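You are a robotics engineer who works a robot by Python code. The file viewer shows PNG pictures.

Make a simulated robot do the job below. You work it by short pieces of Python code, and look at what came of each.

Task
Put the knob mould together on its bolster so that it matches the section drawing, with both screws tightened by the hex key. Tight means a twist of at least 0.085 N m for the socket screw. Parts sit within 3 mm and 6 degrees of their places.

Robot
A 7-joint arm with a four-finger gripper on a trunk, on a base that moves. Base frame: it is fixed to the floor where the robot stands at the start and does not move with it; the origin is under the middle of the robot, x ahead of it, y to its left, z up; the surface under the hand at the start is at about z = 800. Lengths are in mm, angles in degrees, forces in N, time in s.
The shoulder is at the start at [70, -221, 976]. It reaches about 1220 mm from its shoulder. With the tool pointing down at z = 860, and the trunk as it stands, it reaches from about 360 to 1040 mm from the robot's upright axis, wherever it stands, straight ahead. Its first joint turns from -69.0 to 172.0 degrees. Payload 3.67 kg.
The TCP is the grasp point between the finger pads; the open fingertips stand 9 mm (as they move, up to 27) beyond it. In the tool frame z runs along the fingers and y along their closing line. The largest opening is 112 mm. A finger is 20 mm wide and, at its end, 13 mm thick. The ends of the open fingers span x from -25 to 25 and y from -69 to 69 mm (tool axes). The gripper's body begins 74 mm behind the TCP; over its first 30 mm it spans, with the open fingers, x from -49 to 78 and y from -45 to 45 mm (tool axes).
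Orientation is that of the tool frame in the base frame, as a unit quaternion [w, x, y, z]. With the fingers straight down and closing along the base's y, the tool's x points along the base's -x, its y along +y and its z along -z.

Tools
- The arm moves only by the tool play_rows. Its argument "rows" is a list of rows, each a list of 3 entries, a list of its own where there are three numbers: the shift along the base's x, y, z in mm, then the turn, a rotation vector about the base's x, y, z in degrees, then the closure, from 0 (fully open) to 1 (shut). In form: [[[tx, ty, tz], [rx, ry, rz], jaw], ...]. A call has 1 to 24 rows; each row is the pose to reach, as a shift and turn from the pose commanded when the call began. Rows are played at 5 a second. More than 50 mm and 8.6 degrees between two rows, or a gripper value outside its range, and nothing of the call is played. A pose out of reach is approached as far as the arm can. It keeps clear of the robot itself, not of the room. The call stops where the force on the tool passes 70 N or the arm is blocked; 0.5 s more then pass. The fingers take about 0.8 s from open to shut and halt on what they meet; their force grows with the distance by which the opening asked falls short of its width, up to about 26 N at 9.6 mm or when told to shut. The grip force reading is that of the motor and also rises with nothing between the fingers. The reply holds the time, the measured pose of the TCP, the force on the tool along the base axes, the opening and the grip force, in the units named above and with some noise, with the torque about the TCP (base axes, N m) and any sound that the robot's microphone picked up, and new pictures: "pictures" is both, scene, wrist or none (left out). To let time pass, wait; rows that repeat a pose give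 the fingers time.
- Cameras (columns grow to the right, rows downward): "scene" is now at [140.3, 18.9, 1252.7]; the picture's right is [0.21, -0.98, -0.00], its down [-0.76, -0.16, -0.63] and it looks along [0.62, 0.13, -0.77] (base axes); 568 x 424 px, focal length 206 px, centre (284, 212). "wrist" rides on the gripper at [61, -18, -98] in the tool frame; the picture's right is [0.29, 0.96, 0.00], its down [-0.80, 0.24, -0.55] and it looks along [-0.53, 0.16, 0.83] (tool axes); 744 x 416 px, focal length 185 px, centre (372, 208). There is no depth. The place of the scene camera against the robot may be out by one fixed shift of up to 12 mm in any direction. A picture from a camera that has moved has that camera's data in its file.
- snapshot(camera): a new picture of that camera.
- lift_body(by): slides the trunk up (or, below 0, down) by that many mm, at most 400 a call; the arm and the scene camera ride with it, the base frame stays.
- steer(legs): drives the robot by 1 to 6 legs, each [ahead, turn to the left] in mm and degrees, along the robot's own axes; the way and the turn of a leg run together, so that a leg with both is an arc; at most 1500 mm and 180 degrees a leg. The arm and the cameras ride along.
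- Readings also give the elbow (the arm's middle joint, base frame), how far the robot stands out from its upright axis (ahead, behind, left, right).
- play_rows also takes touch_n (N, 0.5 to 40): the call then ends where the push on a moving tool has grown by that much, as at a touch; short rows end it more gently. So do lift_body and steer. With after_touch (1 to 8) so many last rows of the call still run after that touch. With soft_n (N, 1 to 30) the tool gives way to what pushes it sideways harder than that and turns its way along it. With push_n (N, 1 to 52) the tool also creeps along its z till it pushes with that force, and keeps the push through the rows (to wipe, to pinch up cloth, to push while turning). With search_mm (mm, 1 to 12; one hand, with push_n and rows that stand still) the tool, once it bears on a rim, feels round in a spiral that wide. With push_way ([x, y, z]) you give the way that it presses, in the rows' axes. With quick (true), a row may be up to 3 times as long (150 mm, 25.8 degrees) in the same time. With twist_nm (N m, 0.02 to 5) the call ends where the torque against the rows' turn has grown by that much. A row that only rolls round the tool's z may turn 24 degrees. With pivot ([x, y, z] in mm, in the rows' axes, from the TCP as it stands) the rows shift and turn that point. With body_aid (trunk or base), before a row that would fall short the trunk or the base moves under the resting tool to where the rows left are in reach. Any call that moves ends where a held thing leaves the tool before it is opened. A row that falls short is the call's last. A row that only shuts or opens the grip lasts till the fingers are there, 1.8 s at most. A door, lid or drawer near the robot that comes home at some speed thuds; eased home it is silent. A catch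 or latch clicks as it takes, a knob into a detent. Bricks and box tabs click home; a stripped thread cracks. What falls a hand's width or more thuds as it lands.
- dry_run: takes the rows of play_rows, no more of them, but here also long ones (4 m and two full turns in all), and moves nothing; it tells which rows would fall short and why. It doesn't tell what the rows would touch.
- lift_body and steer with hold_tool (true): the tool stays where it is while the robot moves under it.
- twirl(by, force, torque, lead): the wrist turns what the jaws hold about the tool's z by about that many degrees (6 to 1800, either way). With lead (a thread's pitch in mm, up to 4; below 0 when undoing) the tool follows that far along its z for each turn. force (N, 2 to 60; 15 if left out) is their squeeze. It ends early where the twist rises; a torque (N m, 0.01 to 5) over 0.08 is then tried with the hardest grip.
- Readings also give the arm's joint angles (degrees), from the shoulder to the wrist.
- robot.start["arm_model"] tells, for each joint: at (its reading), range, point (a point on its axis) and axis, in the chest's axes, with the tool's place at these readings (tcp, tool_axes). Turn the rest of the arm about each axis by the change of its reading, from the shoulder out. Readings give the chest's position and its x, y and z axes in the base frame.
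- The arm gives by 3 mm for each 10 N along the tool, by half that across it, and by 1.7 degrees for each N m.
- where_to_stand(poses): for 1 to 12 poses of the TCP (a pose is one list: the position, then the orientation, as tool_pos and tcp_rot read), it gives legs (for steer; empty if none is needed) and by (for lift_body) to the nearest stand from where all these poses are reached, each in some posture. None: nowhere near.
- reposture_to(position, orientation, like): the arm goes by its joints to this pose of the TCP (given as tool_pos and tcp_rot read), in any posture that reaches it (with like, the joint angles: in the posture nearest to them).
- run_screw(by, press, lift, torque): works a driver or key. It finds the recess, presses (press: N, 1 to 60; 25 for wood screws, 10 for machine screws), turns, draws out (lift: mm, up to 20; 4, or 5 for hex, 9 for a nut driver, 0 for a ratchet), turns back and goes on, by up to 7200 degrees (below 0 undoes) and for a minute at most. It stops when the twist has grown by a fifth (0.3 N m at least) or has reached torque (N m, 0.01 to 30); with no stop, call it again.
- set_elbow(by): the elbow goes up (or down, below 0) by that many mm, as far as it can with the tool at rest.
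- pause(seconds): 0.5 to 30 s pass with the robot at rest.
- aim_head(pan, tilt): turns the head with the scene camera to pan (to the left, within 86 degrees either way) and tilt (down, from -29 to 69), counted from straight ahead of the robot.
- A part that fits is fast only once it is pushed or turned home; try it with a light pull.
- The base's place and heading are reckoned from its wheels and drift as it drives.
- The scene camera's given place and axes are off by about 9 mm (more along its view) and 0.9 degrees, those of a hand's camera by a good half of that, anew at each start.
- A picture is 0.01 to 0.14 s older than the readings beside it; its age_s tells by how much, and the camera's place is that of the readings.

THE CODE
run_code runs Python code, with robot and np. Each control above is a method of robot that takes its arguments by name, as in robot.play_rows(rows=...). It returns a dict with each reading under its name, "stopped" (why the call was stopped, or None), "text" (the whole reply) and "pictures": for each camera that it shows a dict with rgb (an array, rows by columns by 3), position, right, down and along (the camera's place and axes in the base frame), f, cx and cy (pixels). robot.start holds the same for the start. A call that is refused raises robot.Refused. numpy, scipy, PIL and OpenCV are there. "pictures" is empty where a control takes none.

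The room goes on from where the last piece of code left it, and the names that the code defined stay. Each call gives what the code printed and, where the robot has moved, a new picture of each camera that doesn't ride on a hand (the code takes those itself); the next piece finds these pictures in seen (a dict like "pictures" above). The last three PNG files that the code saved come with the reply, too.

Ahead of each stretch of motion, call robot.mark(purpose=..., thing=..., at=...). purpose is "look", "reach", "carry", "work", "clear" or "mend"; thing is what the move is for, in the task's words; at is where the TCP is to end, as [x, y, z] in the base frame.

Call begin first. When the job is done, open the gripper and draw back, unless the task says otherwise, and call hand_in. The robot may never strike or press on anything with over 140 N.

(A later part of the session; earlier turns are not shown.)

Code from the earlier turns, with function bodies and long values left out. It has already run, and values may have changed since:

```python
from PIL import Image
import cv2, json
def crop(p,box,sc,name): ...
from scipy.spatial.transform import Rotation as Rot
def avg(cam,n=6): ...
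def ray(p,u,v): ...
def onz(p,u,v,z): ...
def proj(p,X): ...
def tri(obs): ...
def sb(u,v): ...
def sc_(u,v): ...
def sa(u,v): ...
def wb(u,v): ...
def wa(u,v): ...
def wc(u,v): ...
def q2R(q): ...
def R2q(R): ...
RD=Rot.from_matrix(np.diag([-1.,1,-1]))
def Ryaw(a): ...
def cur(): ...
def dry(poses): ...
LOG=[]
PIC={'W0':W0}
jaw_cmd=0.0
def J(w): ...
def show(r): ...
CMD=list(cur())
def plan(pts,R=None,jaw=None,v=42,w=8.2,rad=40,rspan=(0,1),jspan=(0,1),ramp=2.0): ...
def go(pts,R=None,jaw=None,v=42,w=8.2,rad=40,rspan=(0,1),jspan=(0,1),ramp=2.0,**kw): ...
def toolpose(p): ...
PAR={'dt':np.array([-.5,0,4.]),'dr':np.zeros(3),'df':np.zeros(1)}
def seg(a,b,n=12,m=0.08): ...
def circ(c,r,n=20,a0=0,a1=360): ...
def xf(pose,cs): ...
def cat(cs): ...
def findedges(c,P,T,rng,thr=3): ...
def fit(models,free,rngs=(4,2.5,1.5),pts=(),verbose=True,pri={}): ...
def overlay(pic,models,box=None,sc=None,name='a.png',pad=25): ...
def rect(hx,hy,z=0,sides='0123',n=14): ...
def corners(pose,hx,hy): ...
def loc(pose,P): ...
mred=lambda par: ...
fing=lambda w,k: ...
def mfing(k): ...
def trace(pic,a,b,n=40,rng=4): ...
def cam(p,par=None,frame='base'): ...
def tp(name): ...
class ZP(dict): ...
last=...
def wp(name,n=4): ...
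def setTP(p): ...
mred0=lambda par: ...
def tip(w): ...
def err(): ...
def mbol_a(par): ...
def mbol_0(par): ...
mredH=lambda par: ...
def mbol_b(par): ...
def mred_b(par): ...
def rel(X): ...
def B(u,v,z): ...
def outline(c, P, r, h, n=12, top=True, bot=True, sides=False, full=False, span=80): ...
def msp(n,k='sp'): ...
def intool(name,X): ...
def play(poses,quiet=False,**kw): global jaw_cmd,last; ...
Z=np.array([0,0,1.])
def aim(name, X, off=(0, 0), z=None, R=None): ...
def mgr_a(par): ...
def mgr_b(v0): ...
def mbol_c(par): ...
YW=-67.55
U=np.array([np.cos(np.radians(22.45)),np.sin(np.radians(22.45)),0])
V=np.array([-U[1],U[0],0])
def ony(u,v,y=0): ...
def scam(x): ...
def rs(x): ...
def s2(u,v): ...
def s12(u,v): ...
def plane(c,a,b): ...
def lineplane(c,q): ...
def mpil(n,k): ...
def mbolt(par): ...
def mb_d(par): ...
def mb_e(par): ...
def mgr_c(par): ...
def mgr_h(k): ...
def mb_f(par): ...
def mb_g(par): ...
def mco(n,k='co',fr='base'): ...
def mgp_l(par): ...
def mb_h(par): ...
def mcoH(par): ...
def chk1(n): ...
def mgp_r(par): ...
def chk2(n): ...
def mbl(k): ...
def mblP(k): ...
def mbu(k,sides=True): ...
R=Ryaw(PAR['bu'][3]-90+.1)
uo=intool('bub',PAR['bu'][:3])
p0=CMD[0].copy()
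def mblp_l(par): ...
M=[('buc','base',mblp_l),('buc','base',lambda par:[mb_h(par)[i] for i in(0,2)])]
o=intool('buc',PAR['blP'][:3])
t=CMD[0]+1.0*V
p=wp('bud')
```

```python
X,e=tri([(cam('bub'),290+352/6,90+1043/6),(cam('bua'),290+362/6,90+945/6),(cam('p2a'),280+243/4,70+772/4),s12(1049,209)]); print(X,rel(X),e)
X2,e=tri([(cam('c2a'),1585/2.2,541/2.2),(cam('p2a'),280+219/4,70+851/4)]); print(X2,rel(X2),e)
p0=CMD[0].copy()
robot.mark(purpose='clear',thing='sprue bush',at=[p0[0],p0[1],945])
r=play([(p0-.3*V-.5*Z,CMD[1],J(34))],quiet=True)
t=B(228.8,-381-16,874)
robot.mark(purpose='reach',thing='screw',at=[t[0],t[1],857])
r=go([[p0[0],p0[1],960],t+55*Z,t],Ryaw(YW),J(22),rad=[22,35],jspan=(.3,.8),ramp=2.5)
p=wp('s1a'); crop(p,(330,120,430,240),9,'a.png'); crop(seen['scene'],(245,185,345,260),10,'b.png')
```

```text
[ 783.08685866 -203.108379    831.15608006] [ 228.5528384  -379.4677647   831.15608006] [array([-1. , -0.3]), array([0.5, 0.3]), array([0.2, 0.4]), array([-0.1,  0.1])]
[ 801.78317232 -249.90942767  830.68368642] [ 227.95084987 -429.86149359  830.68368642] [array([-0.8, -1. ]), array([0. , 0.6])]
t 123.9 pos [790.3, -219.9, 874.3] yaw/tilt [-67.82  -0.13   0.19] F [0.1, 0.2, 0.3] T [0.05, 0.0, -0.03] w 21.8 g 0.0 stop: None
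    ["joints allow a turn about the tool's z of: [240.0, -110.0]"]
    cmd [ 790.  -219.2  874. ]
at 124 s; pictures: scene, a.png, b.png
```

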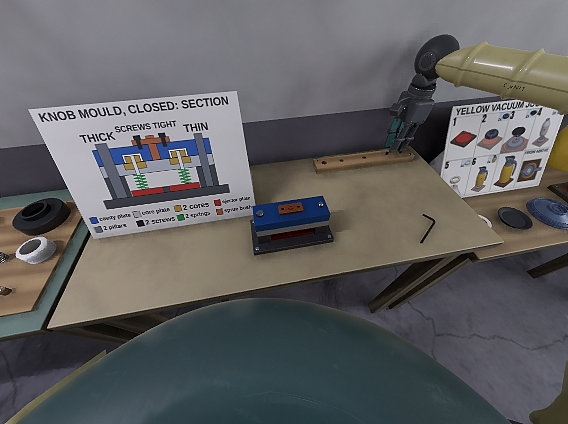

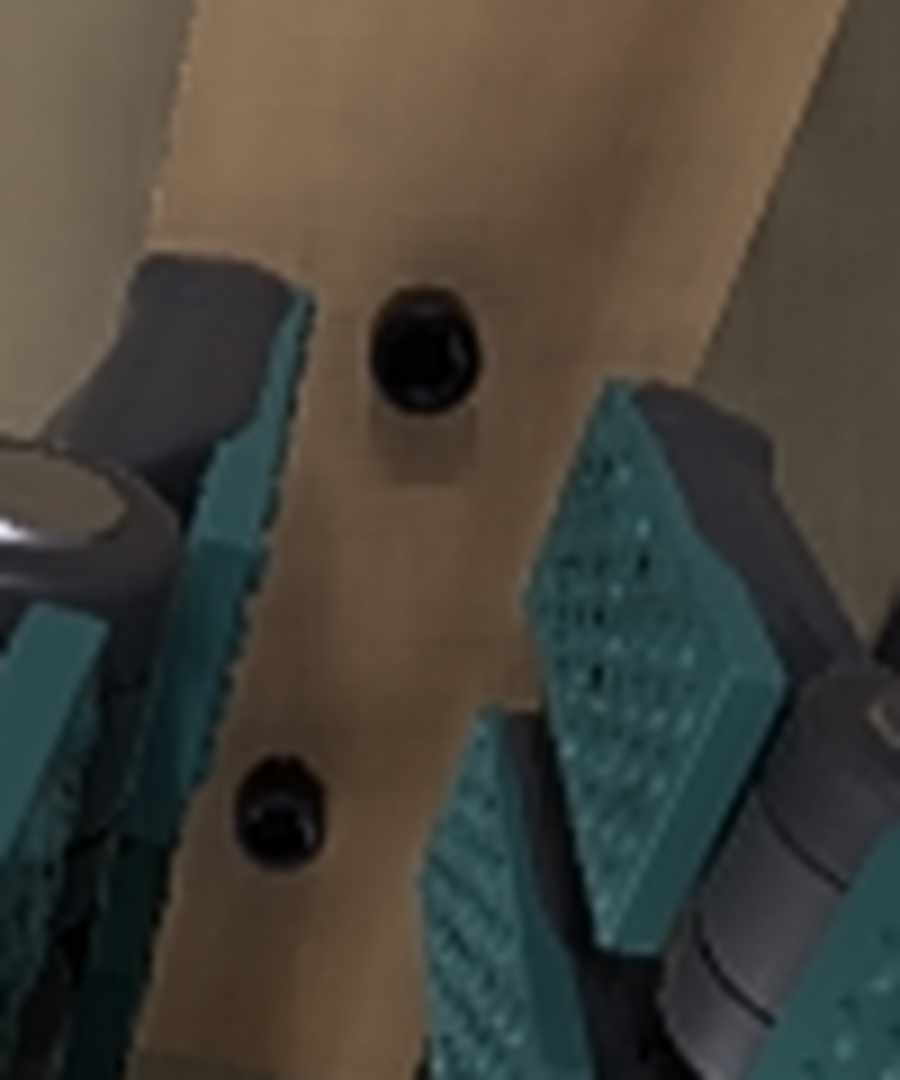

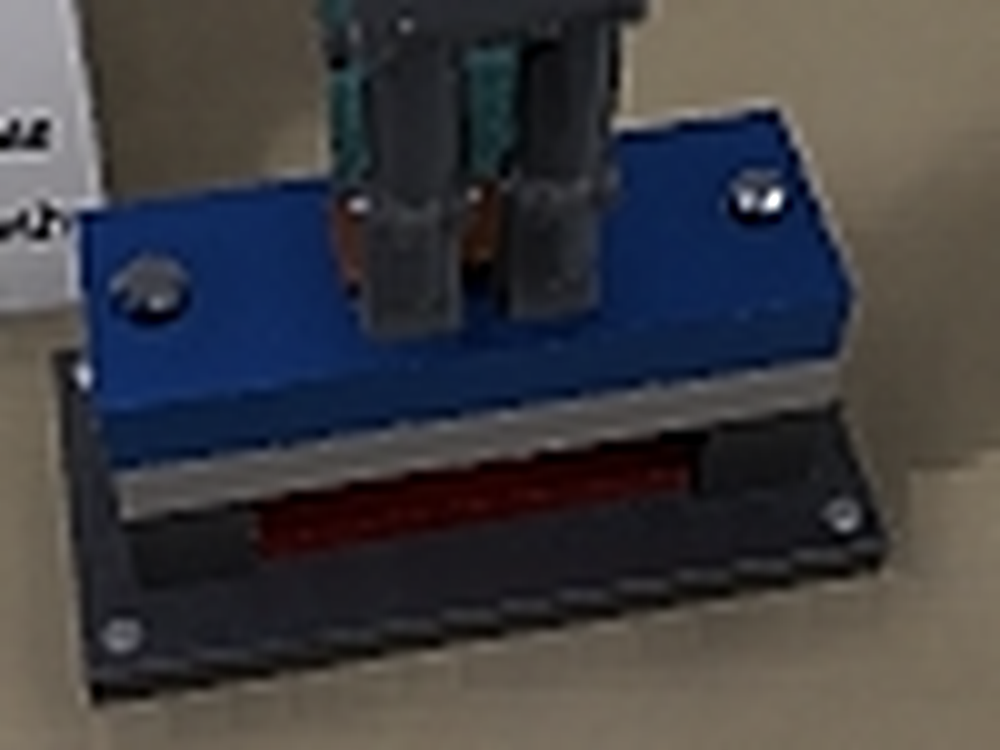

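```python
PAR['s1']=np.r_[X[:2],825.5];PAR['s2']=np.r_[X2[:2],825.5];PAR['sS']=np.array([5,6.])
def msc(n,k,bot=True): return (n,'base',lambda par:outline(cam(n),par[k],*par['sS'],bot=bot,n=10))
def msc2(n,k):
    def f(par):
        c=cam(n); P=par[k]; r_,h=par['sS']; return outline(c,P,r_,h,bot=False,n=10,sides=False,span=85)+outline(c,P,r_,h,top=False,bot=False,n=3,sides=True)
    return (n,'base',f)
M=[msc('s1a','s1'),msc2('s1a','s2'),msc2('bub','s1'),msc2('bua','s1'),msc2('c2a','s2'),msc2('p2a','s1'),msc2('p2a','s2')]
fit(M,{'s1':3,'s2':3,'sS':[.3,.3],**{'e_'+k:[.4,.4,.4,.1,.1,.1] for k in('s1a','bub','bua','c2a')}},rngs=(3,2,1.2)); overlay('s1a',M); overlay('c2a',M,name='b.png'); print(intool('s1a',PAR['s1']))
crop(PIC['blb'],(400,130,744,416),4,'c.png')
```

```text
s1 [ 783.65 -204.21  824.89] +- [0.21 0.35 0.52]
s2 [ 802.48 -250.38  824.89] +- [0.24 0.42 0.46]
sS [4.61 6.05] +- [0.04 0.27]
e_s1a [-0.26  0.14 -0.2   0.02  0.01 -0.02] +- [0.18 0.28 0.35 0.1  0.1  0.09]
e_bub [-1.01 -0.16 -0.42  0.03  0.04 -0.09] +- [0.23 0.31 0.3  0.1  0.1  0.1 ]
e_bua [ 0.21  0.26 -0.11  0.02 -0.01  0.03] +- [0.23 0.3  0.31 0.1  0.1  0.1 ]
e_c2a [-0.05  0.   -0.21 -0.03  0.06  0.01] +- [0.39 0.37 0.35 0.1  0.08 0.08]
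rms [('s1a', 20, 0.1), ('s1a', 16, 0.18), ('bub', 16, 0.18), ('bua', 16, 0.14), ('c2a', 15, 0.21), ('p2a', 16, 0.18), ('p2a', 16, 0.15)]
[16.89358367 -0.17317242 48.47637442]
at 124 s; pictures: a.png, b.png, c.png
```

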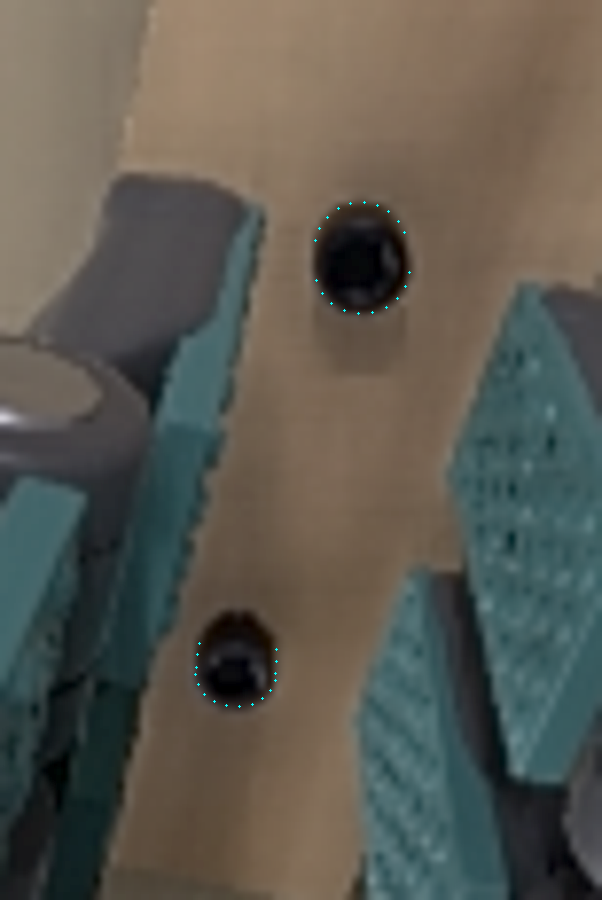

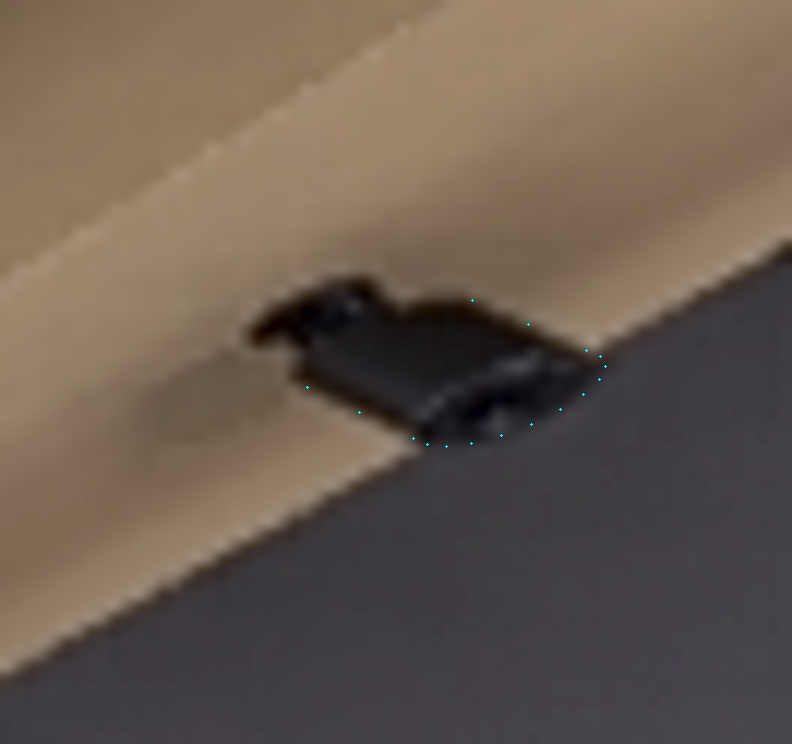

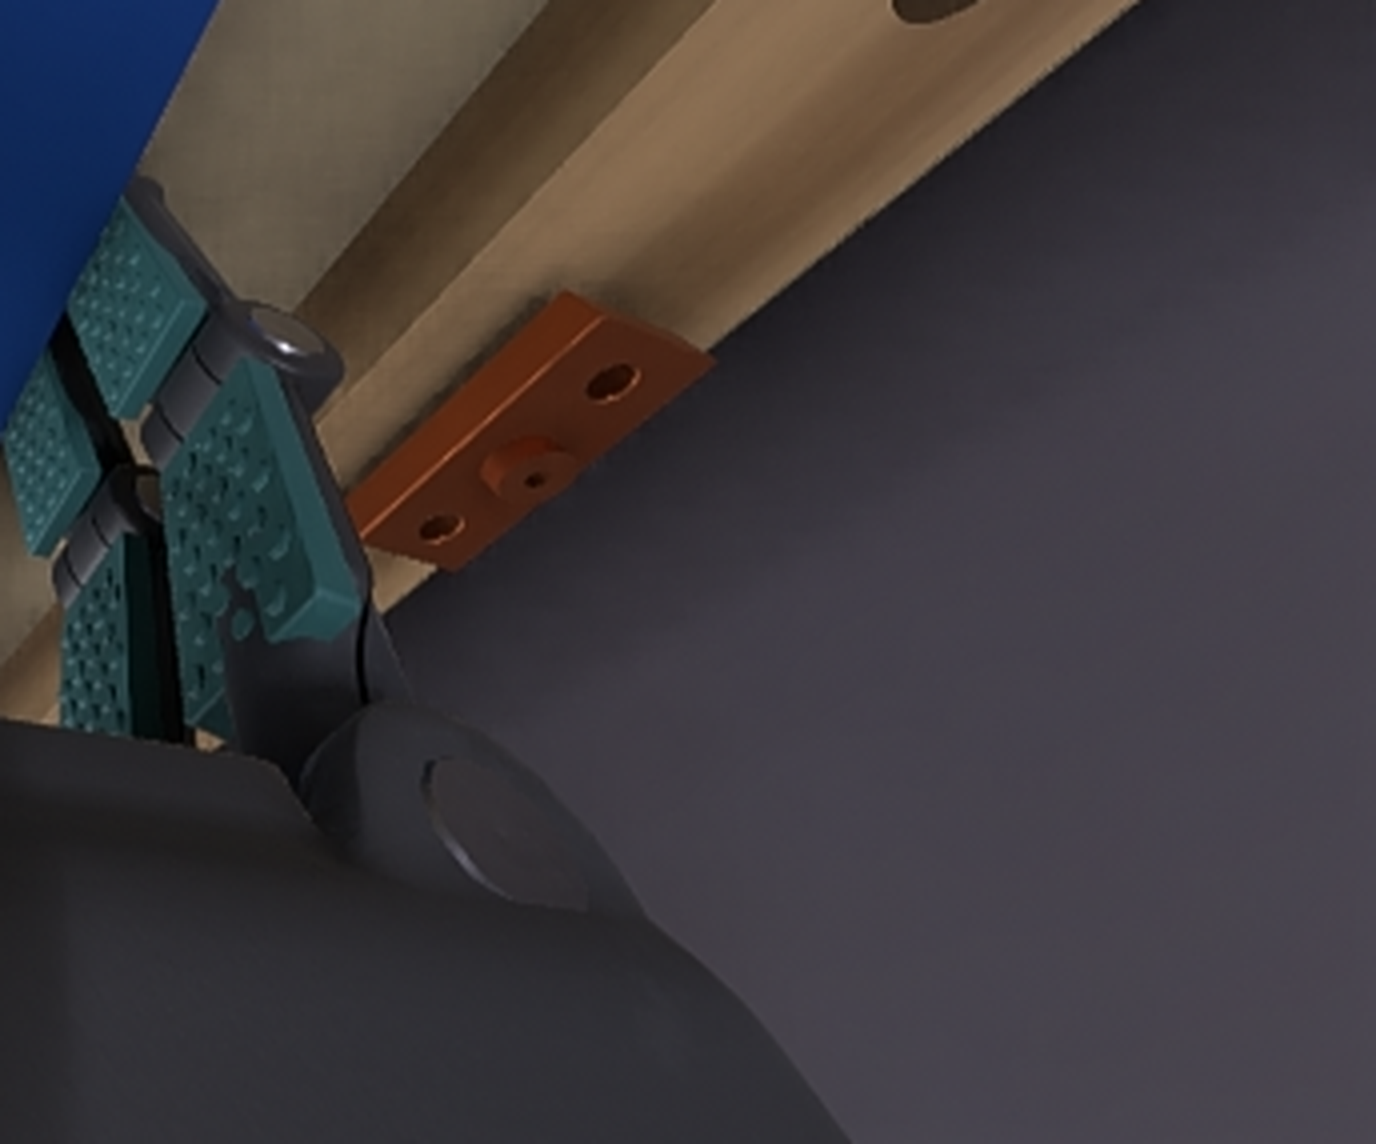

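```python
t=aim('s1a',PAR['s1'],(15,0),851.5)-.3*U
r=play(plan([t],None,J(17),v=10,ramp=1.5)+[(t,CMD[1],1.0)])
p=wp('s1b'); crop(p,(330,120,430,240),9,'b.png')
PAR['sH']=np.array([15,0,20.5]);PAR['sR']=np.array([4.8])
def msH(par):
    P=par['sH']; r_=par['sR'][0]; return [circ(P,r_,10,100,215),circ(P+[0,0,6],r_,10,-70,45)]
M=[('s1b','tool',msH)]; fit(M,{'sH':[3,.3,.7],'sR':.2},rngs=(3,2,1.2)); overlay('s1b',M)
```

```text
t 125.4 pos [789.2, -217.8, 851.9] yaw/tilt [-67.98  -0.13   0.19] F [0.6, -0.4, 0.5] T [0.03, 0.02, 0.01] w 10.0 g 25.5 stop: None
    ["joints allow a turn about the tool's z of: [240.0, -110.0]"]
    cmd [ 789.1 -217.5  851.5]
sH [14.91  0.58 20.18] +- [0.27 0.13 0.66]
sR [4.48] +- [0.07]
rms [('s1b', 19, 0.56)]
at 125 s; pictures: scene, b.png, a.png
```

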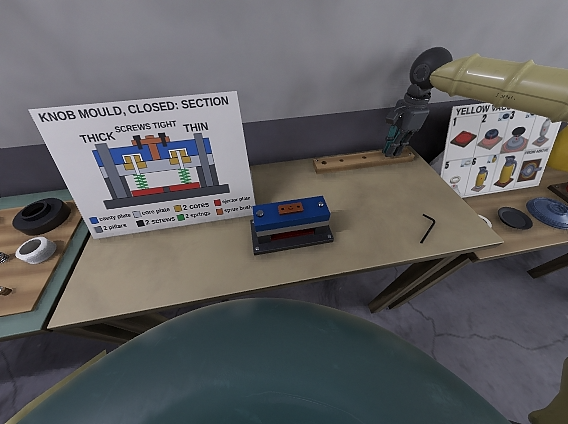

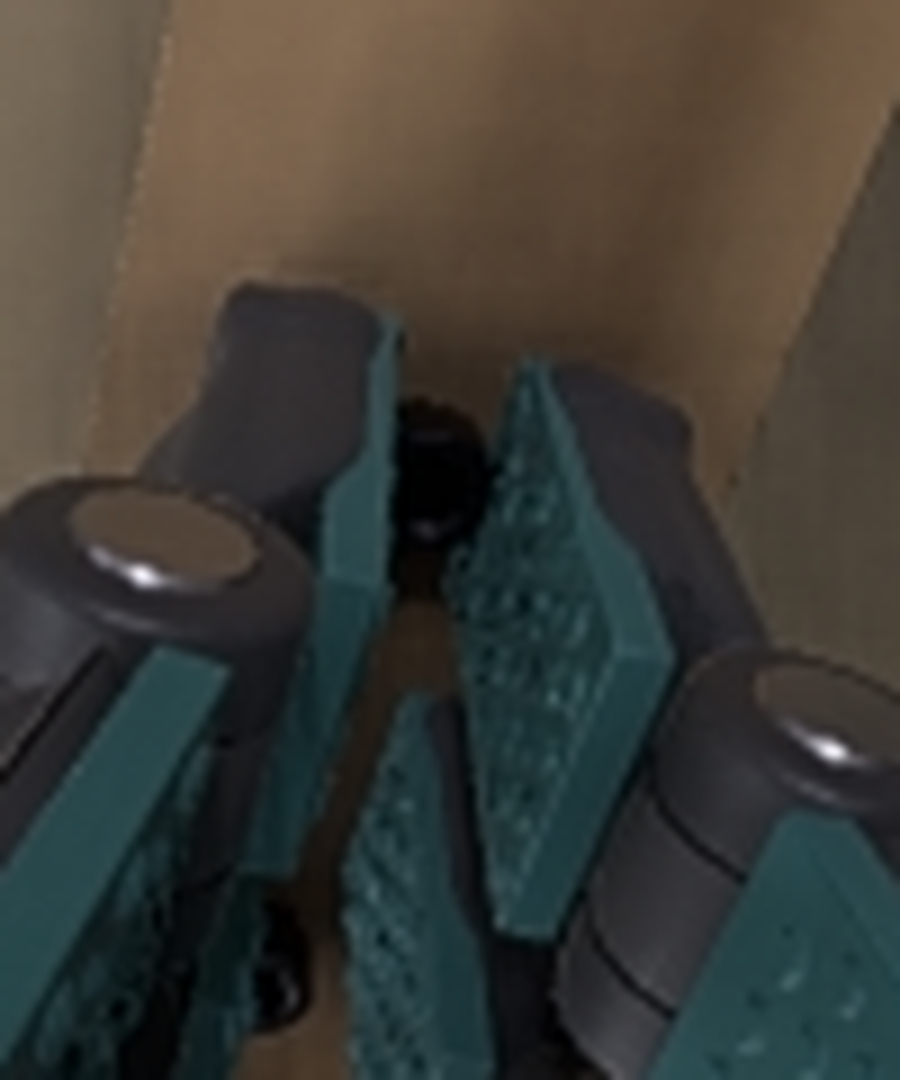

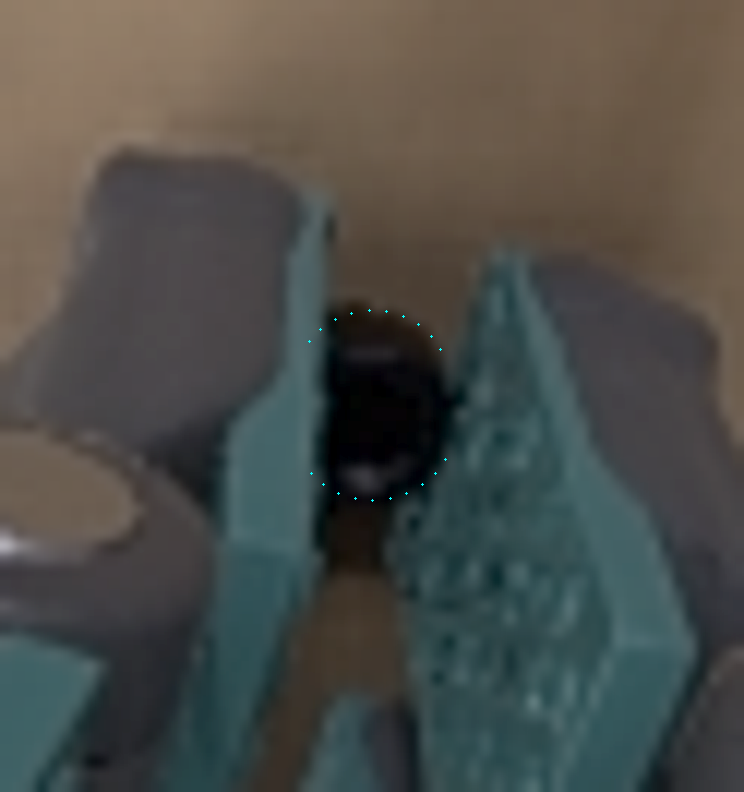

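```python
R=Ryaw(22.45); H1=loc(PAR['blP'],[(0,18,8)])[0]; H2=loc(PAR['blP'],[(0,-18,8)])[0]
t=H1-R.apply([14.9,.2,0])+[-.6,-.6,0]; t[2]=943.5; p0=CMD[0].copy()
robot.mark(purpose='carry',thing='screw',at=[t[0],t[1],931])
r=go([[p0[0],p0[1],935],t+24*Z,t],R,rad=[55,22],rspan=(.15,.93),ramp=2.5)
p=wp('s1c',8); crop(p,(220,70,540,250),5,'b.png'); crop(p,(330,120,430,210),10,'a.png')
```

```text
t 129.3 pos [432.8, 82.1, 942.9] yaw/tilt [22.37  0.02  0.11] F [0.1, 0.0, 0.5] T [-0.01, 0.0, -0.02] w 10.0 g 25.4 stop: None
    ["joints allow a turn about the tool's z of: [310.0, -80.0]"]
    cmd [433.5  82.2 943.5]
at 129 s; pictures: scene, b.png, a.png
```

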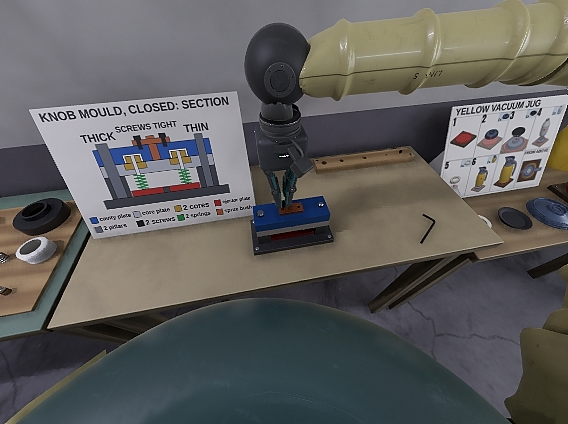

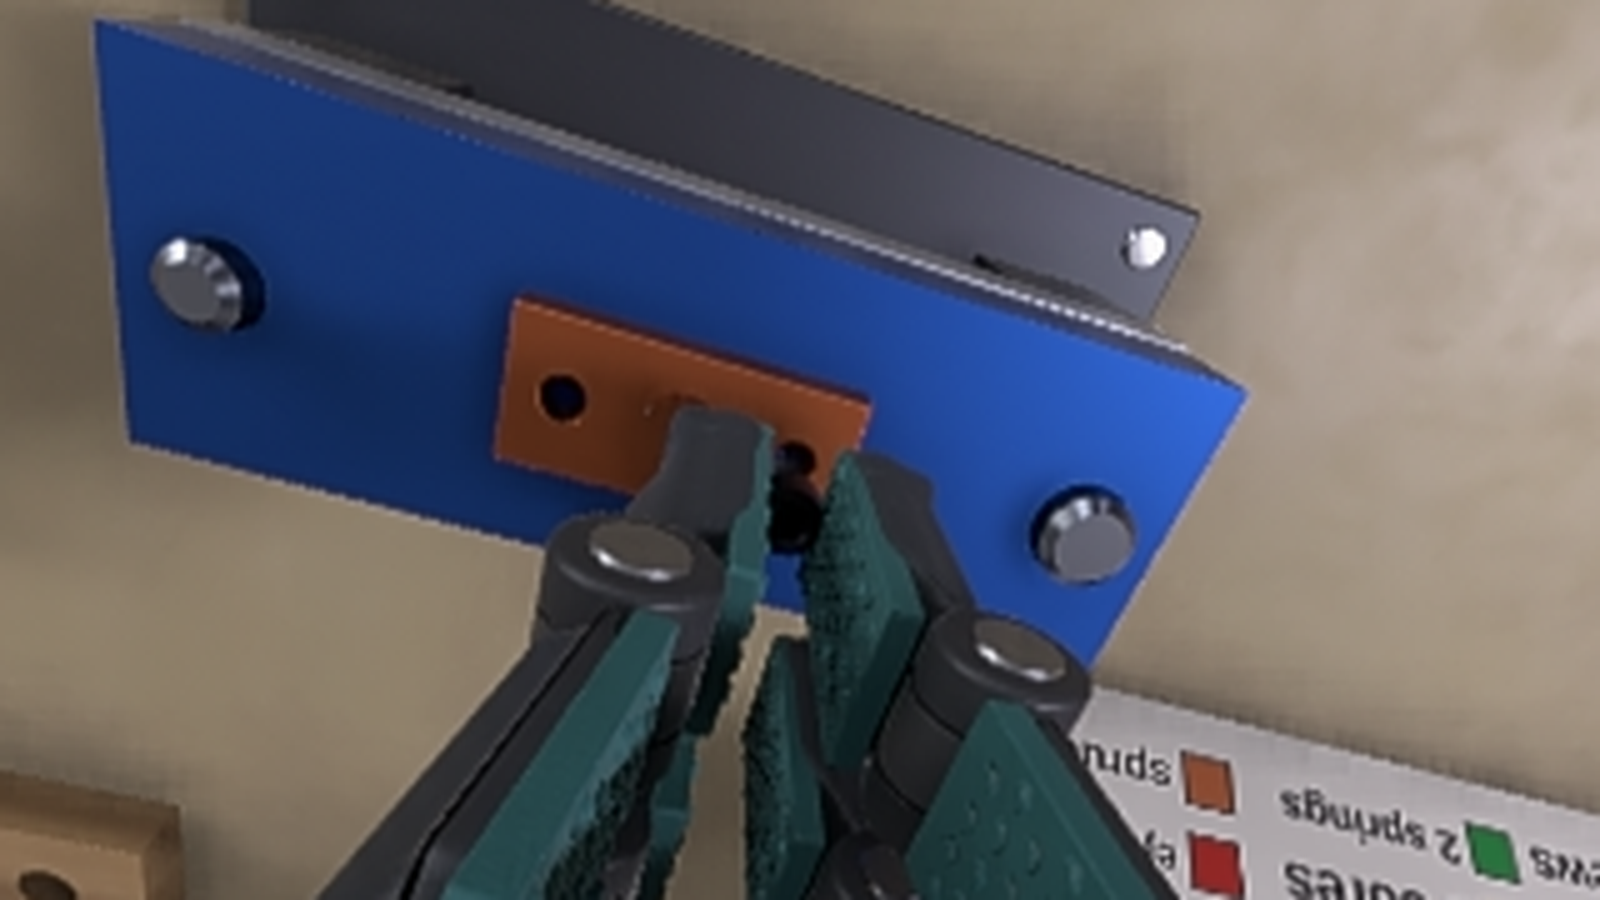

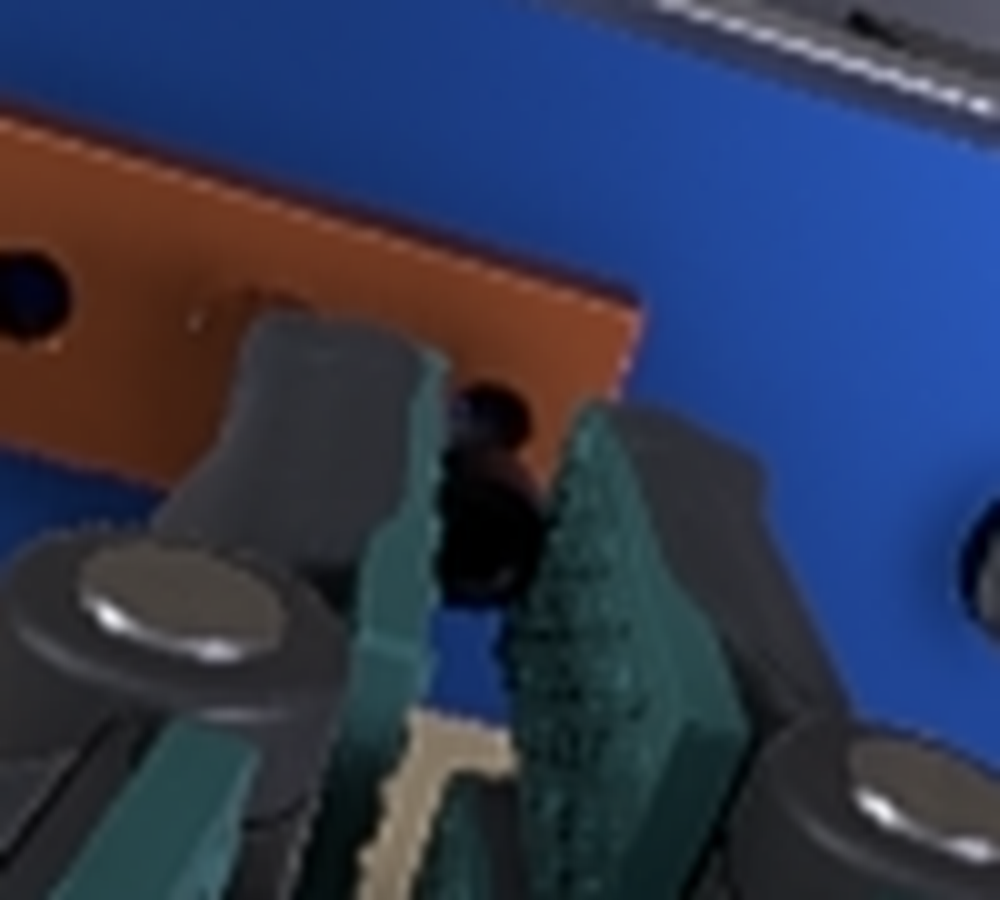

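```python
PAR['buP']=np.r_[PAR['blP'][:2],898.3,22.3]
def mblp_f(par):
    a,b=par['blS'][:2]
    return xf(par['blP'],[seg((-a,b,0),(-a,-b,0),24),seg((-a,-b,0),(a,-b,0),10),seg((-a,b,0),(20,b,0),10),seg((a,-b,0),(a,-20,0),10)])
def mbuP(par):
    a,b,r_,rc,h=par['buS']
    return xf(par['buP'],[circ((0,-18,0),r_,14),circ((0,18,0),r_,8,80,200),seg((a,-b,0),(a,-6,0),8)])
M=[('s1c','base',mblp_f),('s1c','base',mbuP),('s1c','tool',lambda par:[circ(par['sH'],4.8,8,150,215)])]
fit(M[:2],{'e_s1c':[.8,.8,.8,.13,.13,.13],'buP':[.5,.5,1,1]},rngs=(3,2,1.2))
print(PAR['blP'],intool('s1c',loc(PAR['buP'],[(0,18,0)])[0]),PIC['s1c']['TP'][0]+PAR['e_s1c'][:3]-CMD[0])
def enh(name,box,sc,fn,g=.45,marks=()):
    im=(255*(PIC[name]['rgb']/255.)**g).astype(np.uint8); im=Image.fromarray(im).crop(box); im=np.array(im.resize((im.width*sc,im.height*sc),Image.BICUBIC))
    for uv,col in marks:
        for u,v in np.atleast_2d(uv): cv2.circle(im,(int((u-box[0])*sc),int((v-box[1])*sc)),2,col,-1)
    Image.fromarray(im).save(fn)
ct=cam('s1c',PAR,'tool')
enh('s1c',(362,150,396,186),26,'a.png',marks=[(proj(ct,circ((14.9,.2,20.3),5,24)[0]),(0,255,255)),(proj(ct,circ((14.9,.2,26.3),5,10,-90,90)[0]),(255,255,0)),(proj(ct,circ((14.9,.2,40.3),3,10,-90,90)[0]),(0,255,0))])
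```

```text
e_s1c [ 0.49 -0.7   0.36  0.04  0.07 -0.07] +- [0.12 0.19 0.11 0.12 0.11 0.05]
buP [426.77  60.89 898.18  22.34] +- [0.16 0.13 0.44 0.22]
rms [('s1c', 54, 0.18), ('s1c', 30, 0.15)]
[427.06072894  60.64019084 890.33831446  22.21070485] [14.74350898  1.59555572 44.43707831] [ 0.68258684 -0.68153911 -0.87643742]
at 129 s; pictures: a.png
```

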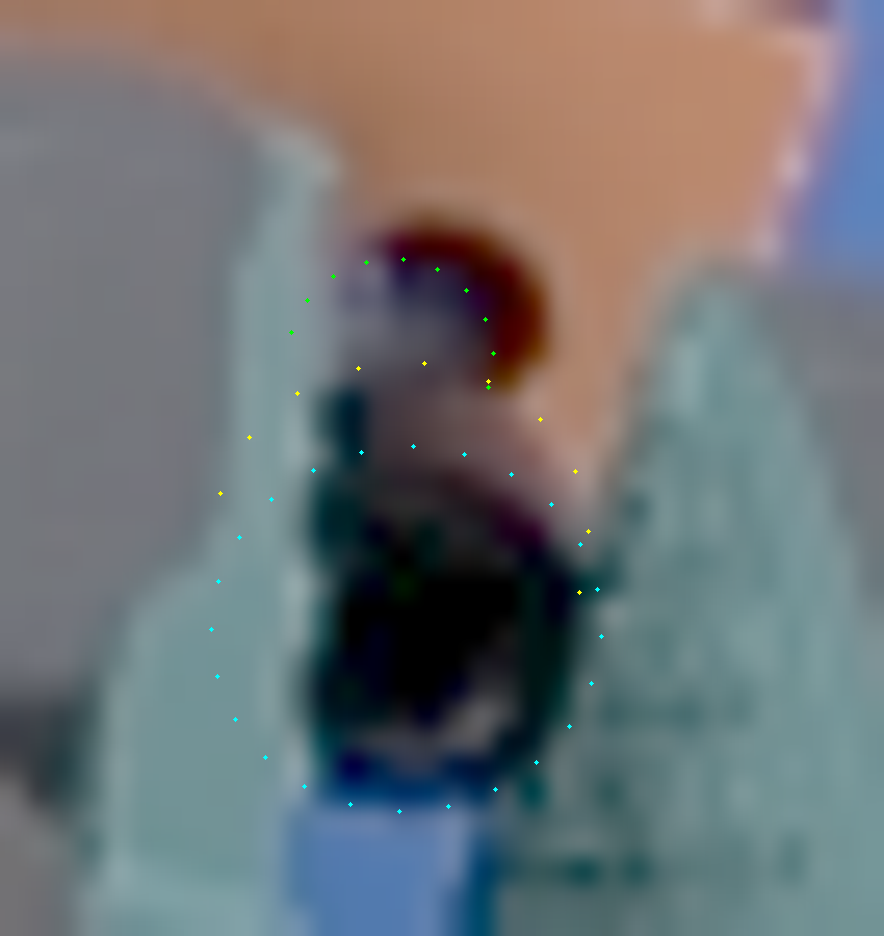

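```python
def seehole(n,v):
    wp(n,6); fit([(n,'base',mblp_f),(n,'base',lambda par:[mbuP(par)[i] for i in(0,2)])],{'e_'+n:[.8,.8,.8,.13,.13,.13]},rngs=(3,2,1.2),verbose=False)
    o=intool(n,loc(PAR['buP'],[(0,v,0)])[0]); print('hole in tool',o.round(2),'track',(PIC[n]['TP'][0]+PAR['e_'+n][:3]-CMD[0]).round(2)); return o
t=CMD[0]+1.2*V-2.5*Z
r=play([(t,CMD[1],1)],quiet=True); o=seehole('s1d',18)
d=o-[14.9,.1,0]; assert np.abs(d[:2]).max()<1.2
t=CMD[0]+CMD[1].apply([d[0],d[1],0])*.7
r=go([t-1*Z,[t[0],t[1],929]],v=2.5,ramp=1,rad=.5,touch_n=3)
o=seehole('s1e',18); enh('s1e',(345,135,415,195),14,'a.png',.6)
```

```text
hole in tool [15.33 -0.14 41.99] track [ 1.06  0.04 -0.83]
t 131.6 pos [433.6, 83.1, 930.1] yaw/tilt [22.26  0.02  0.11] F [-0.1, 0.2, 0.8] T [0.03, -0.03, 0.01] w 10.0 g 25.5 stop: stopped in row 6: the force on the tool changed by as much as was asked; the commanded pose now lies on the row's line, as far along as the tool got
    ["joints allow a turn about the tool's z of: [310.0, -80.0]", "stopped in row 6: the force on the tool changed by as much as was asked; the commanded pose now lies on the row's line, as far along as the tool got"]
    cmd [432.8  83.  930.1]
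hole in tool [14.67  0.59 32.  ] track [ 0.96 -0.61  0.07]
at 132 s; pictures: scene, a.png
```

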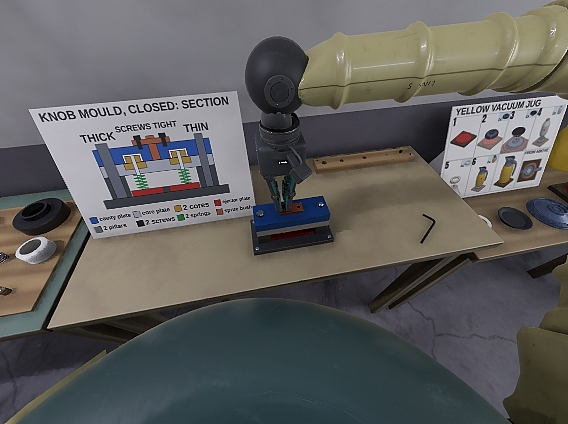

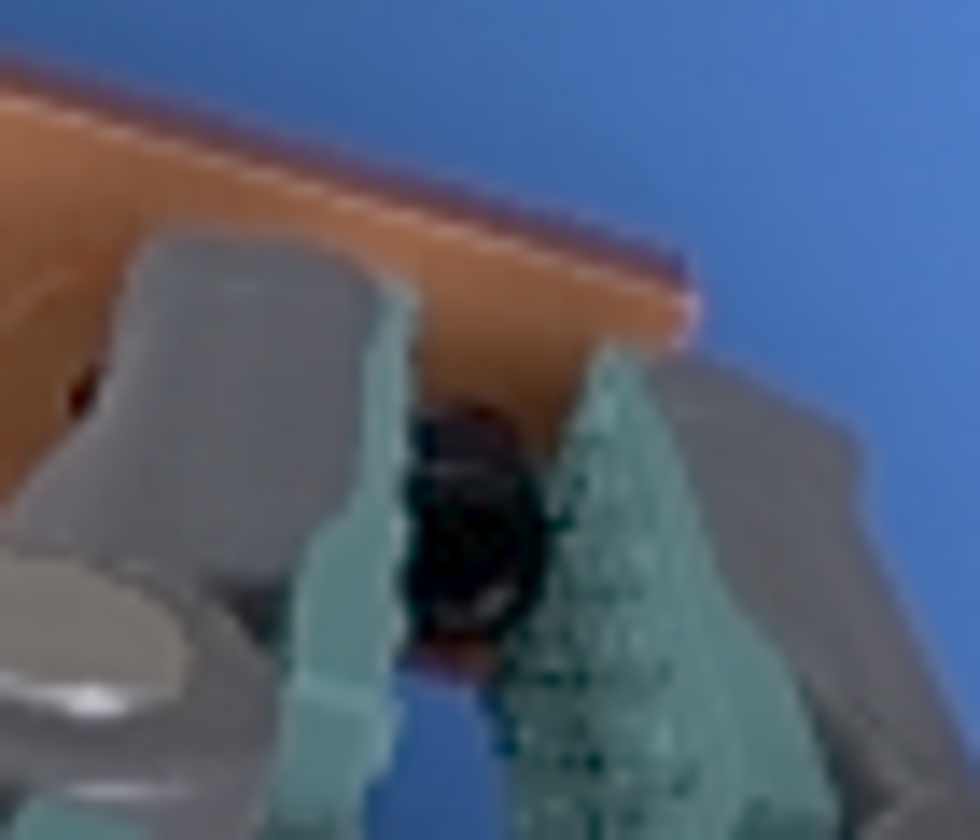

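```python
def yawof(R): return (R*RD.inv()).as_euler('zyx',degrees=True)[0]
def prow(steps,pv,quiet=False,**kw):
    """steps: (shift of the pivot, turn about vertical, jaw); pv: pivot in the tool frame"""
    global last,jaw_cmd
    import re
    p,R=CMD; w=R.apply(pv)
    rows=[[[float(x) for x in s],[0,0,float(a)],float(j)] for s,a,j in steps]
    r=robot.play_rows(rows=rows,pivot=[float(x) for x in w],**kw); last=r; LOG.append(r)
    s,a,jaw_cmd=steps[-1]; s=np.array(s,float)
    m=re.search(r'in row (\d+)',r['stopped'] or '')
    if r['stopped']:
        c,C=cur(); i=int(m.group(1))-1 if m else len(steps)-1; s,a1,jaw_cmd=steps[i]; s=np.array(s,float); s0,a0=(np.zeros(3),0) if i==0 else steps[i-1][:2]
        a=a1+((yawof(C)-yawof(R)-a1+180)%360-180)
        d=s-s0; fr=(a-a0)/(a1-a0) if abs(a1-a0)>1 else ((c+C.apply(pv)-p-w-s0)@d/max(d@d,1e-9)); s=s0+d*fr
    Q=Rot.from_euler('z',a,degrees=True)*R; CMD[:]=[p+w+s-Q.apply(pv),Q]
    if 'push_n' in kw: CMD[0][2]=cur()[0][2]-.3*r['wrist_force'][2]
    if not quiet: show(r); print('    cmd pivot',(CMD[0]+Q.apply(pv)).round(1))
    return r
def turnsteps(A,dz0,dz1,step=20,j=1):
    n=int(np.ceil(abs(A)/step))+1; k=np.arange(n)+.5; sp=np.minimum(1,np.minimum(k,n-k)); f=np.cumsum(sp)/sp.sum()
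    return [((0,0,dz0+(dz1-dz0)*x),A*x,j) for x in f]
pv=np.array([14.9,.1,40])
robot.mark(purpose='work',thing='screw',at=(H1-Ryaw(-67.5).apply([14.9,0,31])).round(1).tolist())
r=prow(turnsteps(-90,-.5,-1.5,18),pv,twist_nm=.15)
p=wp('s1f',6); enh('s1f',(330,110,430,230),8,'a.png',.6)
fit([('s1f','base',mblp_l)],{'e_s1f':[.8,.8,.8,.13,.13,.13]},rngs=(3,2,1.2)); print(intool('s1f',loc(PAR['buP'],[(0,18,0)])[0]))
```

```text
Traceback (most recent call last):
  File "code70", line 25, in <module>
    r=prow(turnsteps(-90,-.5,-1.5,18),pv,twist_nm=.15)
  File "code70", line 9, in prow
    r=robot.play_rows(rows=rows,pivot=[float(x) for x in w],**kw); last=r; LOG.append(r)
Refused: row 1 steps farther than a row can; nothing moved
at 132 s; pictures: scene
```

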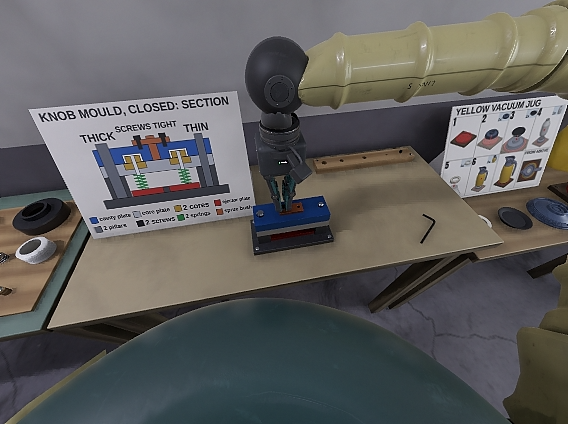

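```python
r=prow(turnsteps(-90,-.5,-1.5,8.4),pv,twist_nm=.2)
p=wp('s1f',6); enh('s1f',(330,110,430,230),8,'a.png',.6)
fit([('s1f','base',mblp_l)],{'e_s1f':[.8,.8,.8,.13,.13,.13]},rngs=(3,2,1.2)); print(intool('s1f',loc(PAR['buP'],[(0,18,0)])[0]))
```

```text
t 134.3 pos [425.5, 63.6, 928.2] yaw/tilt [-67.57  -0.32   0.06] F [0.6, -0.1, 0.8] T [0.02, 0.01, -0.04] w 10.0 g 26.1 stop: None
    ["joints allow a turn about the tool's z of: [230.0, -170.0]"]
    cmd pivot [419.   77.5 888.6]
e_s1f [ 0.93  0.06  0.34 -0.1  -0.07 -0.1 ] +- [0.12 0.09 0.13 0.09 0.12 0.08]
rms [('s1f', 63, 0.47)]
[15.37981746 -0.24191472 30.83336101]
at 134 s; pictures: scene, a.png
```

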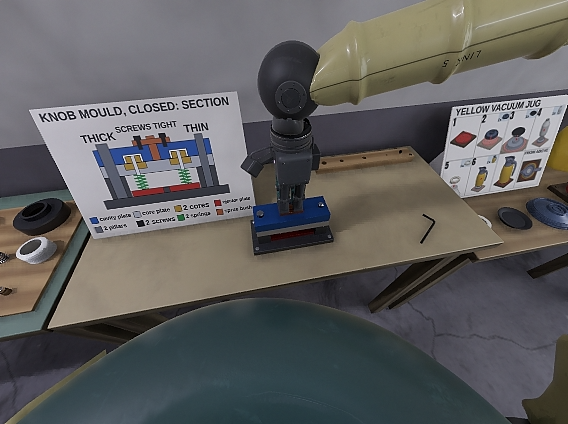

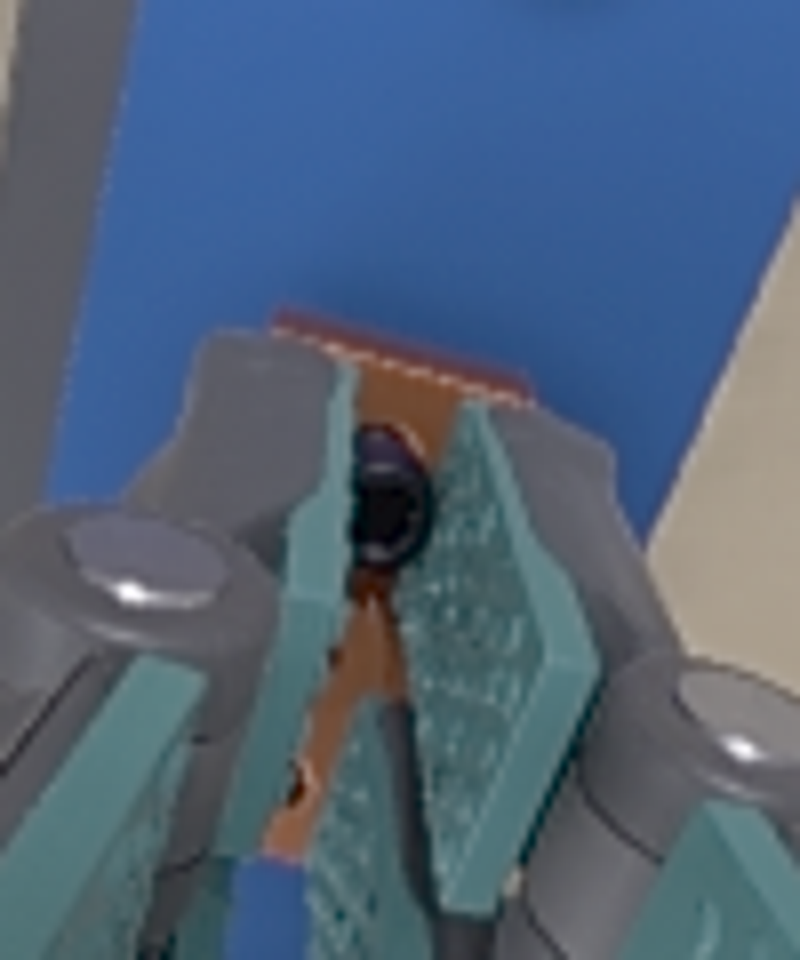

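```python
st=[((0,0,-1),-4,1),((0,0,-1.8),-10,1),((0,0,-1.9),-15,1)]
r=prow(st,pv); 
def tool_ft(r):
    R=q2R(r['tcp_rot']); return R.inv().apply(r['wrist_force']).round(2),R.inv().apply(r['torque']).round(3)
print(tool_ft(r))
p=wp('s1g',6); enh('s1g',(330,110,430,230),8,'a.png',.6)
fit([('s1g','base',lambda par:[mblp_l(par)[i] for i in(0,1,2,4)])],{'e_s1g':[.8,.8,.8,.13,.13,.13]},rngs=(3,2,1.2)); print(intool('s1g',loc(PAR['buP'],[(0,18,0)])[0]))
```

```text
t 135.3 pos [421.8, 62.7, 930.4] yaw/tilt [-82.62  -0.24   0.1 ] F [0.8, 0.3, 8.7] T [-0.02, -0.13, 0.06] w 10.0 g 25.4 stop: None
    ["joints allow a turn about the tool's z of: [210.0, -190.0]"]
    cmd pivot [419.   77.5 886.7]
(array([ 0.2 ,  0.87, -8.7 ]), array([-0.126, -0.036, -0.06 ]))
e_s1g [ 0.28  0.63 -2.92 -0.2   0.11 -0.18] +- [0.12 0.09 0.2  0.12 0.12 0.08]
rms [('s1g', 59, 0.37)]
[14.69729661 -0.42878815 29.06465017]
at 135 s; pictures: scene, a.png
```

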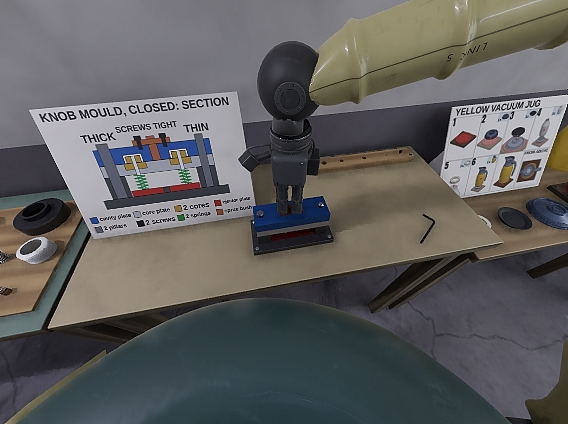

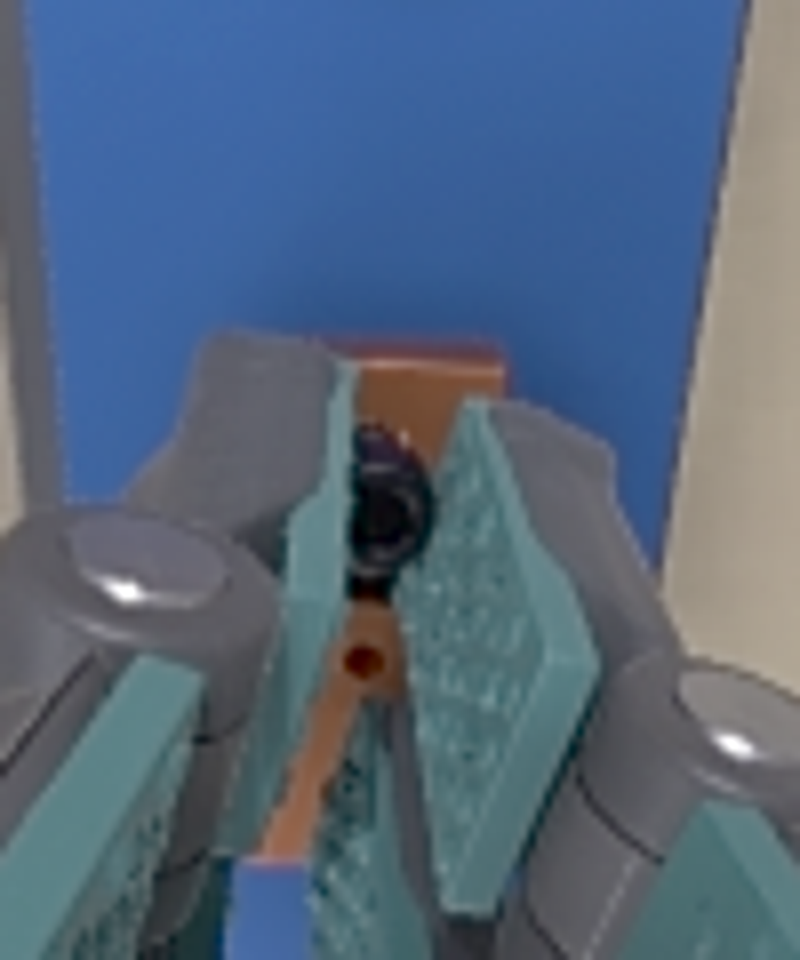

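```python
r=prow([((0,0,2.5),0,1),((0,0,4.8),0,1),((0,0,4.8),0,1),((0,0,4.8),0,1)],pv); print(tool_ft(r))
p=wp('s1h',6); enh('s1h',(290,30,490,250),5,'a.png',.7)
```

```text
t 136.1 pos [421.4, 63.6, 931.7] yaw/tilt [-82.78   0.01   0.16] F [-0.4, 0.0, 0.2] T [-0.01, 0.01, 0.03] w 10.0 g 26.3 stop: None
    ['mean force: [0.53, -0.06, -0.34]', "joints allow a turn about the tool's z of: [210.0, -190.0]"]
    cmd pivot [419.   77.5 891.5]
(array([ 0.05, -0.4 , -0.2 ]), array([ 0.011, -0.009, -0.03 ]))
at 136 s; pictures: scene, a.png
```

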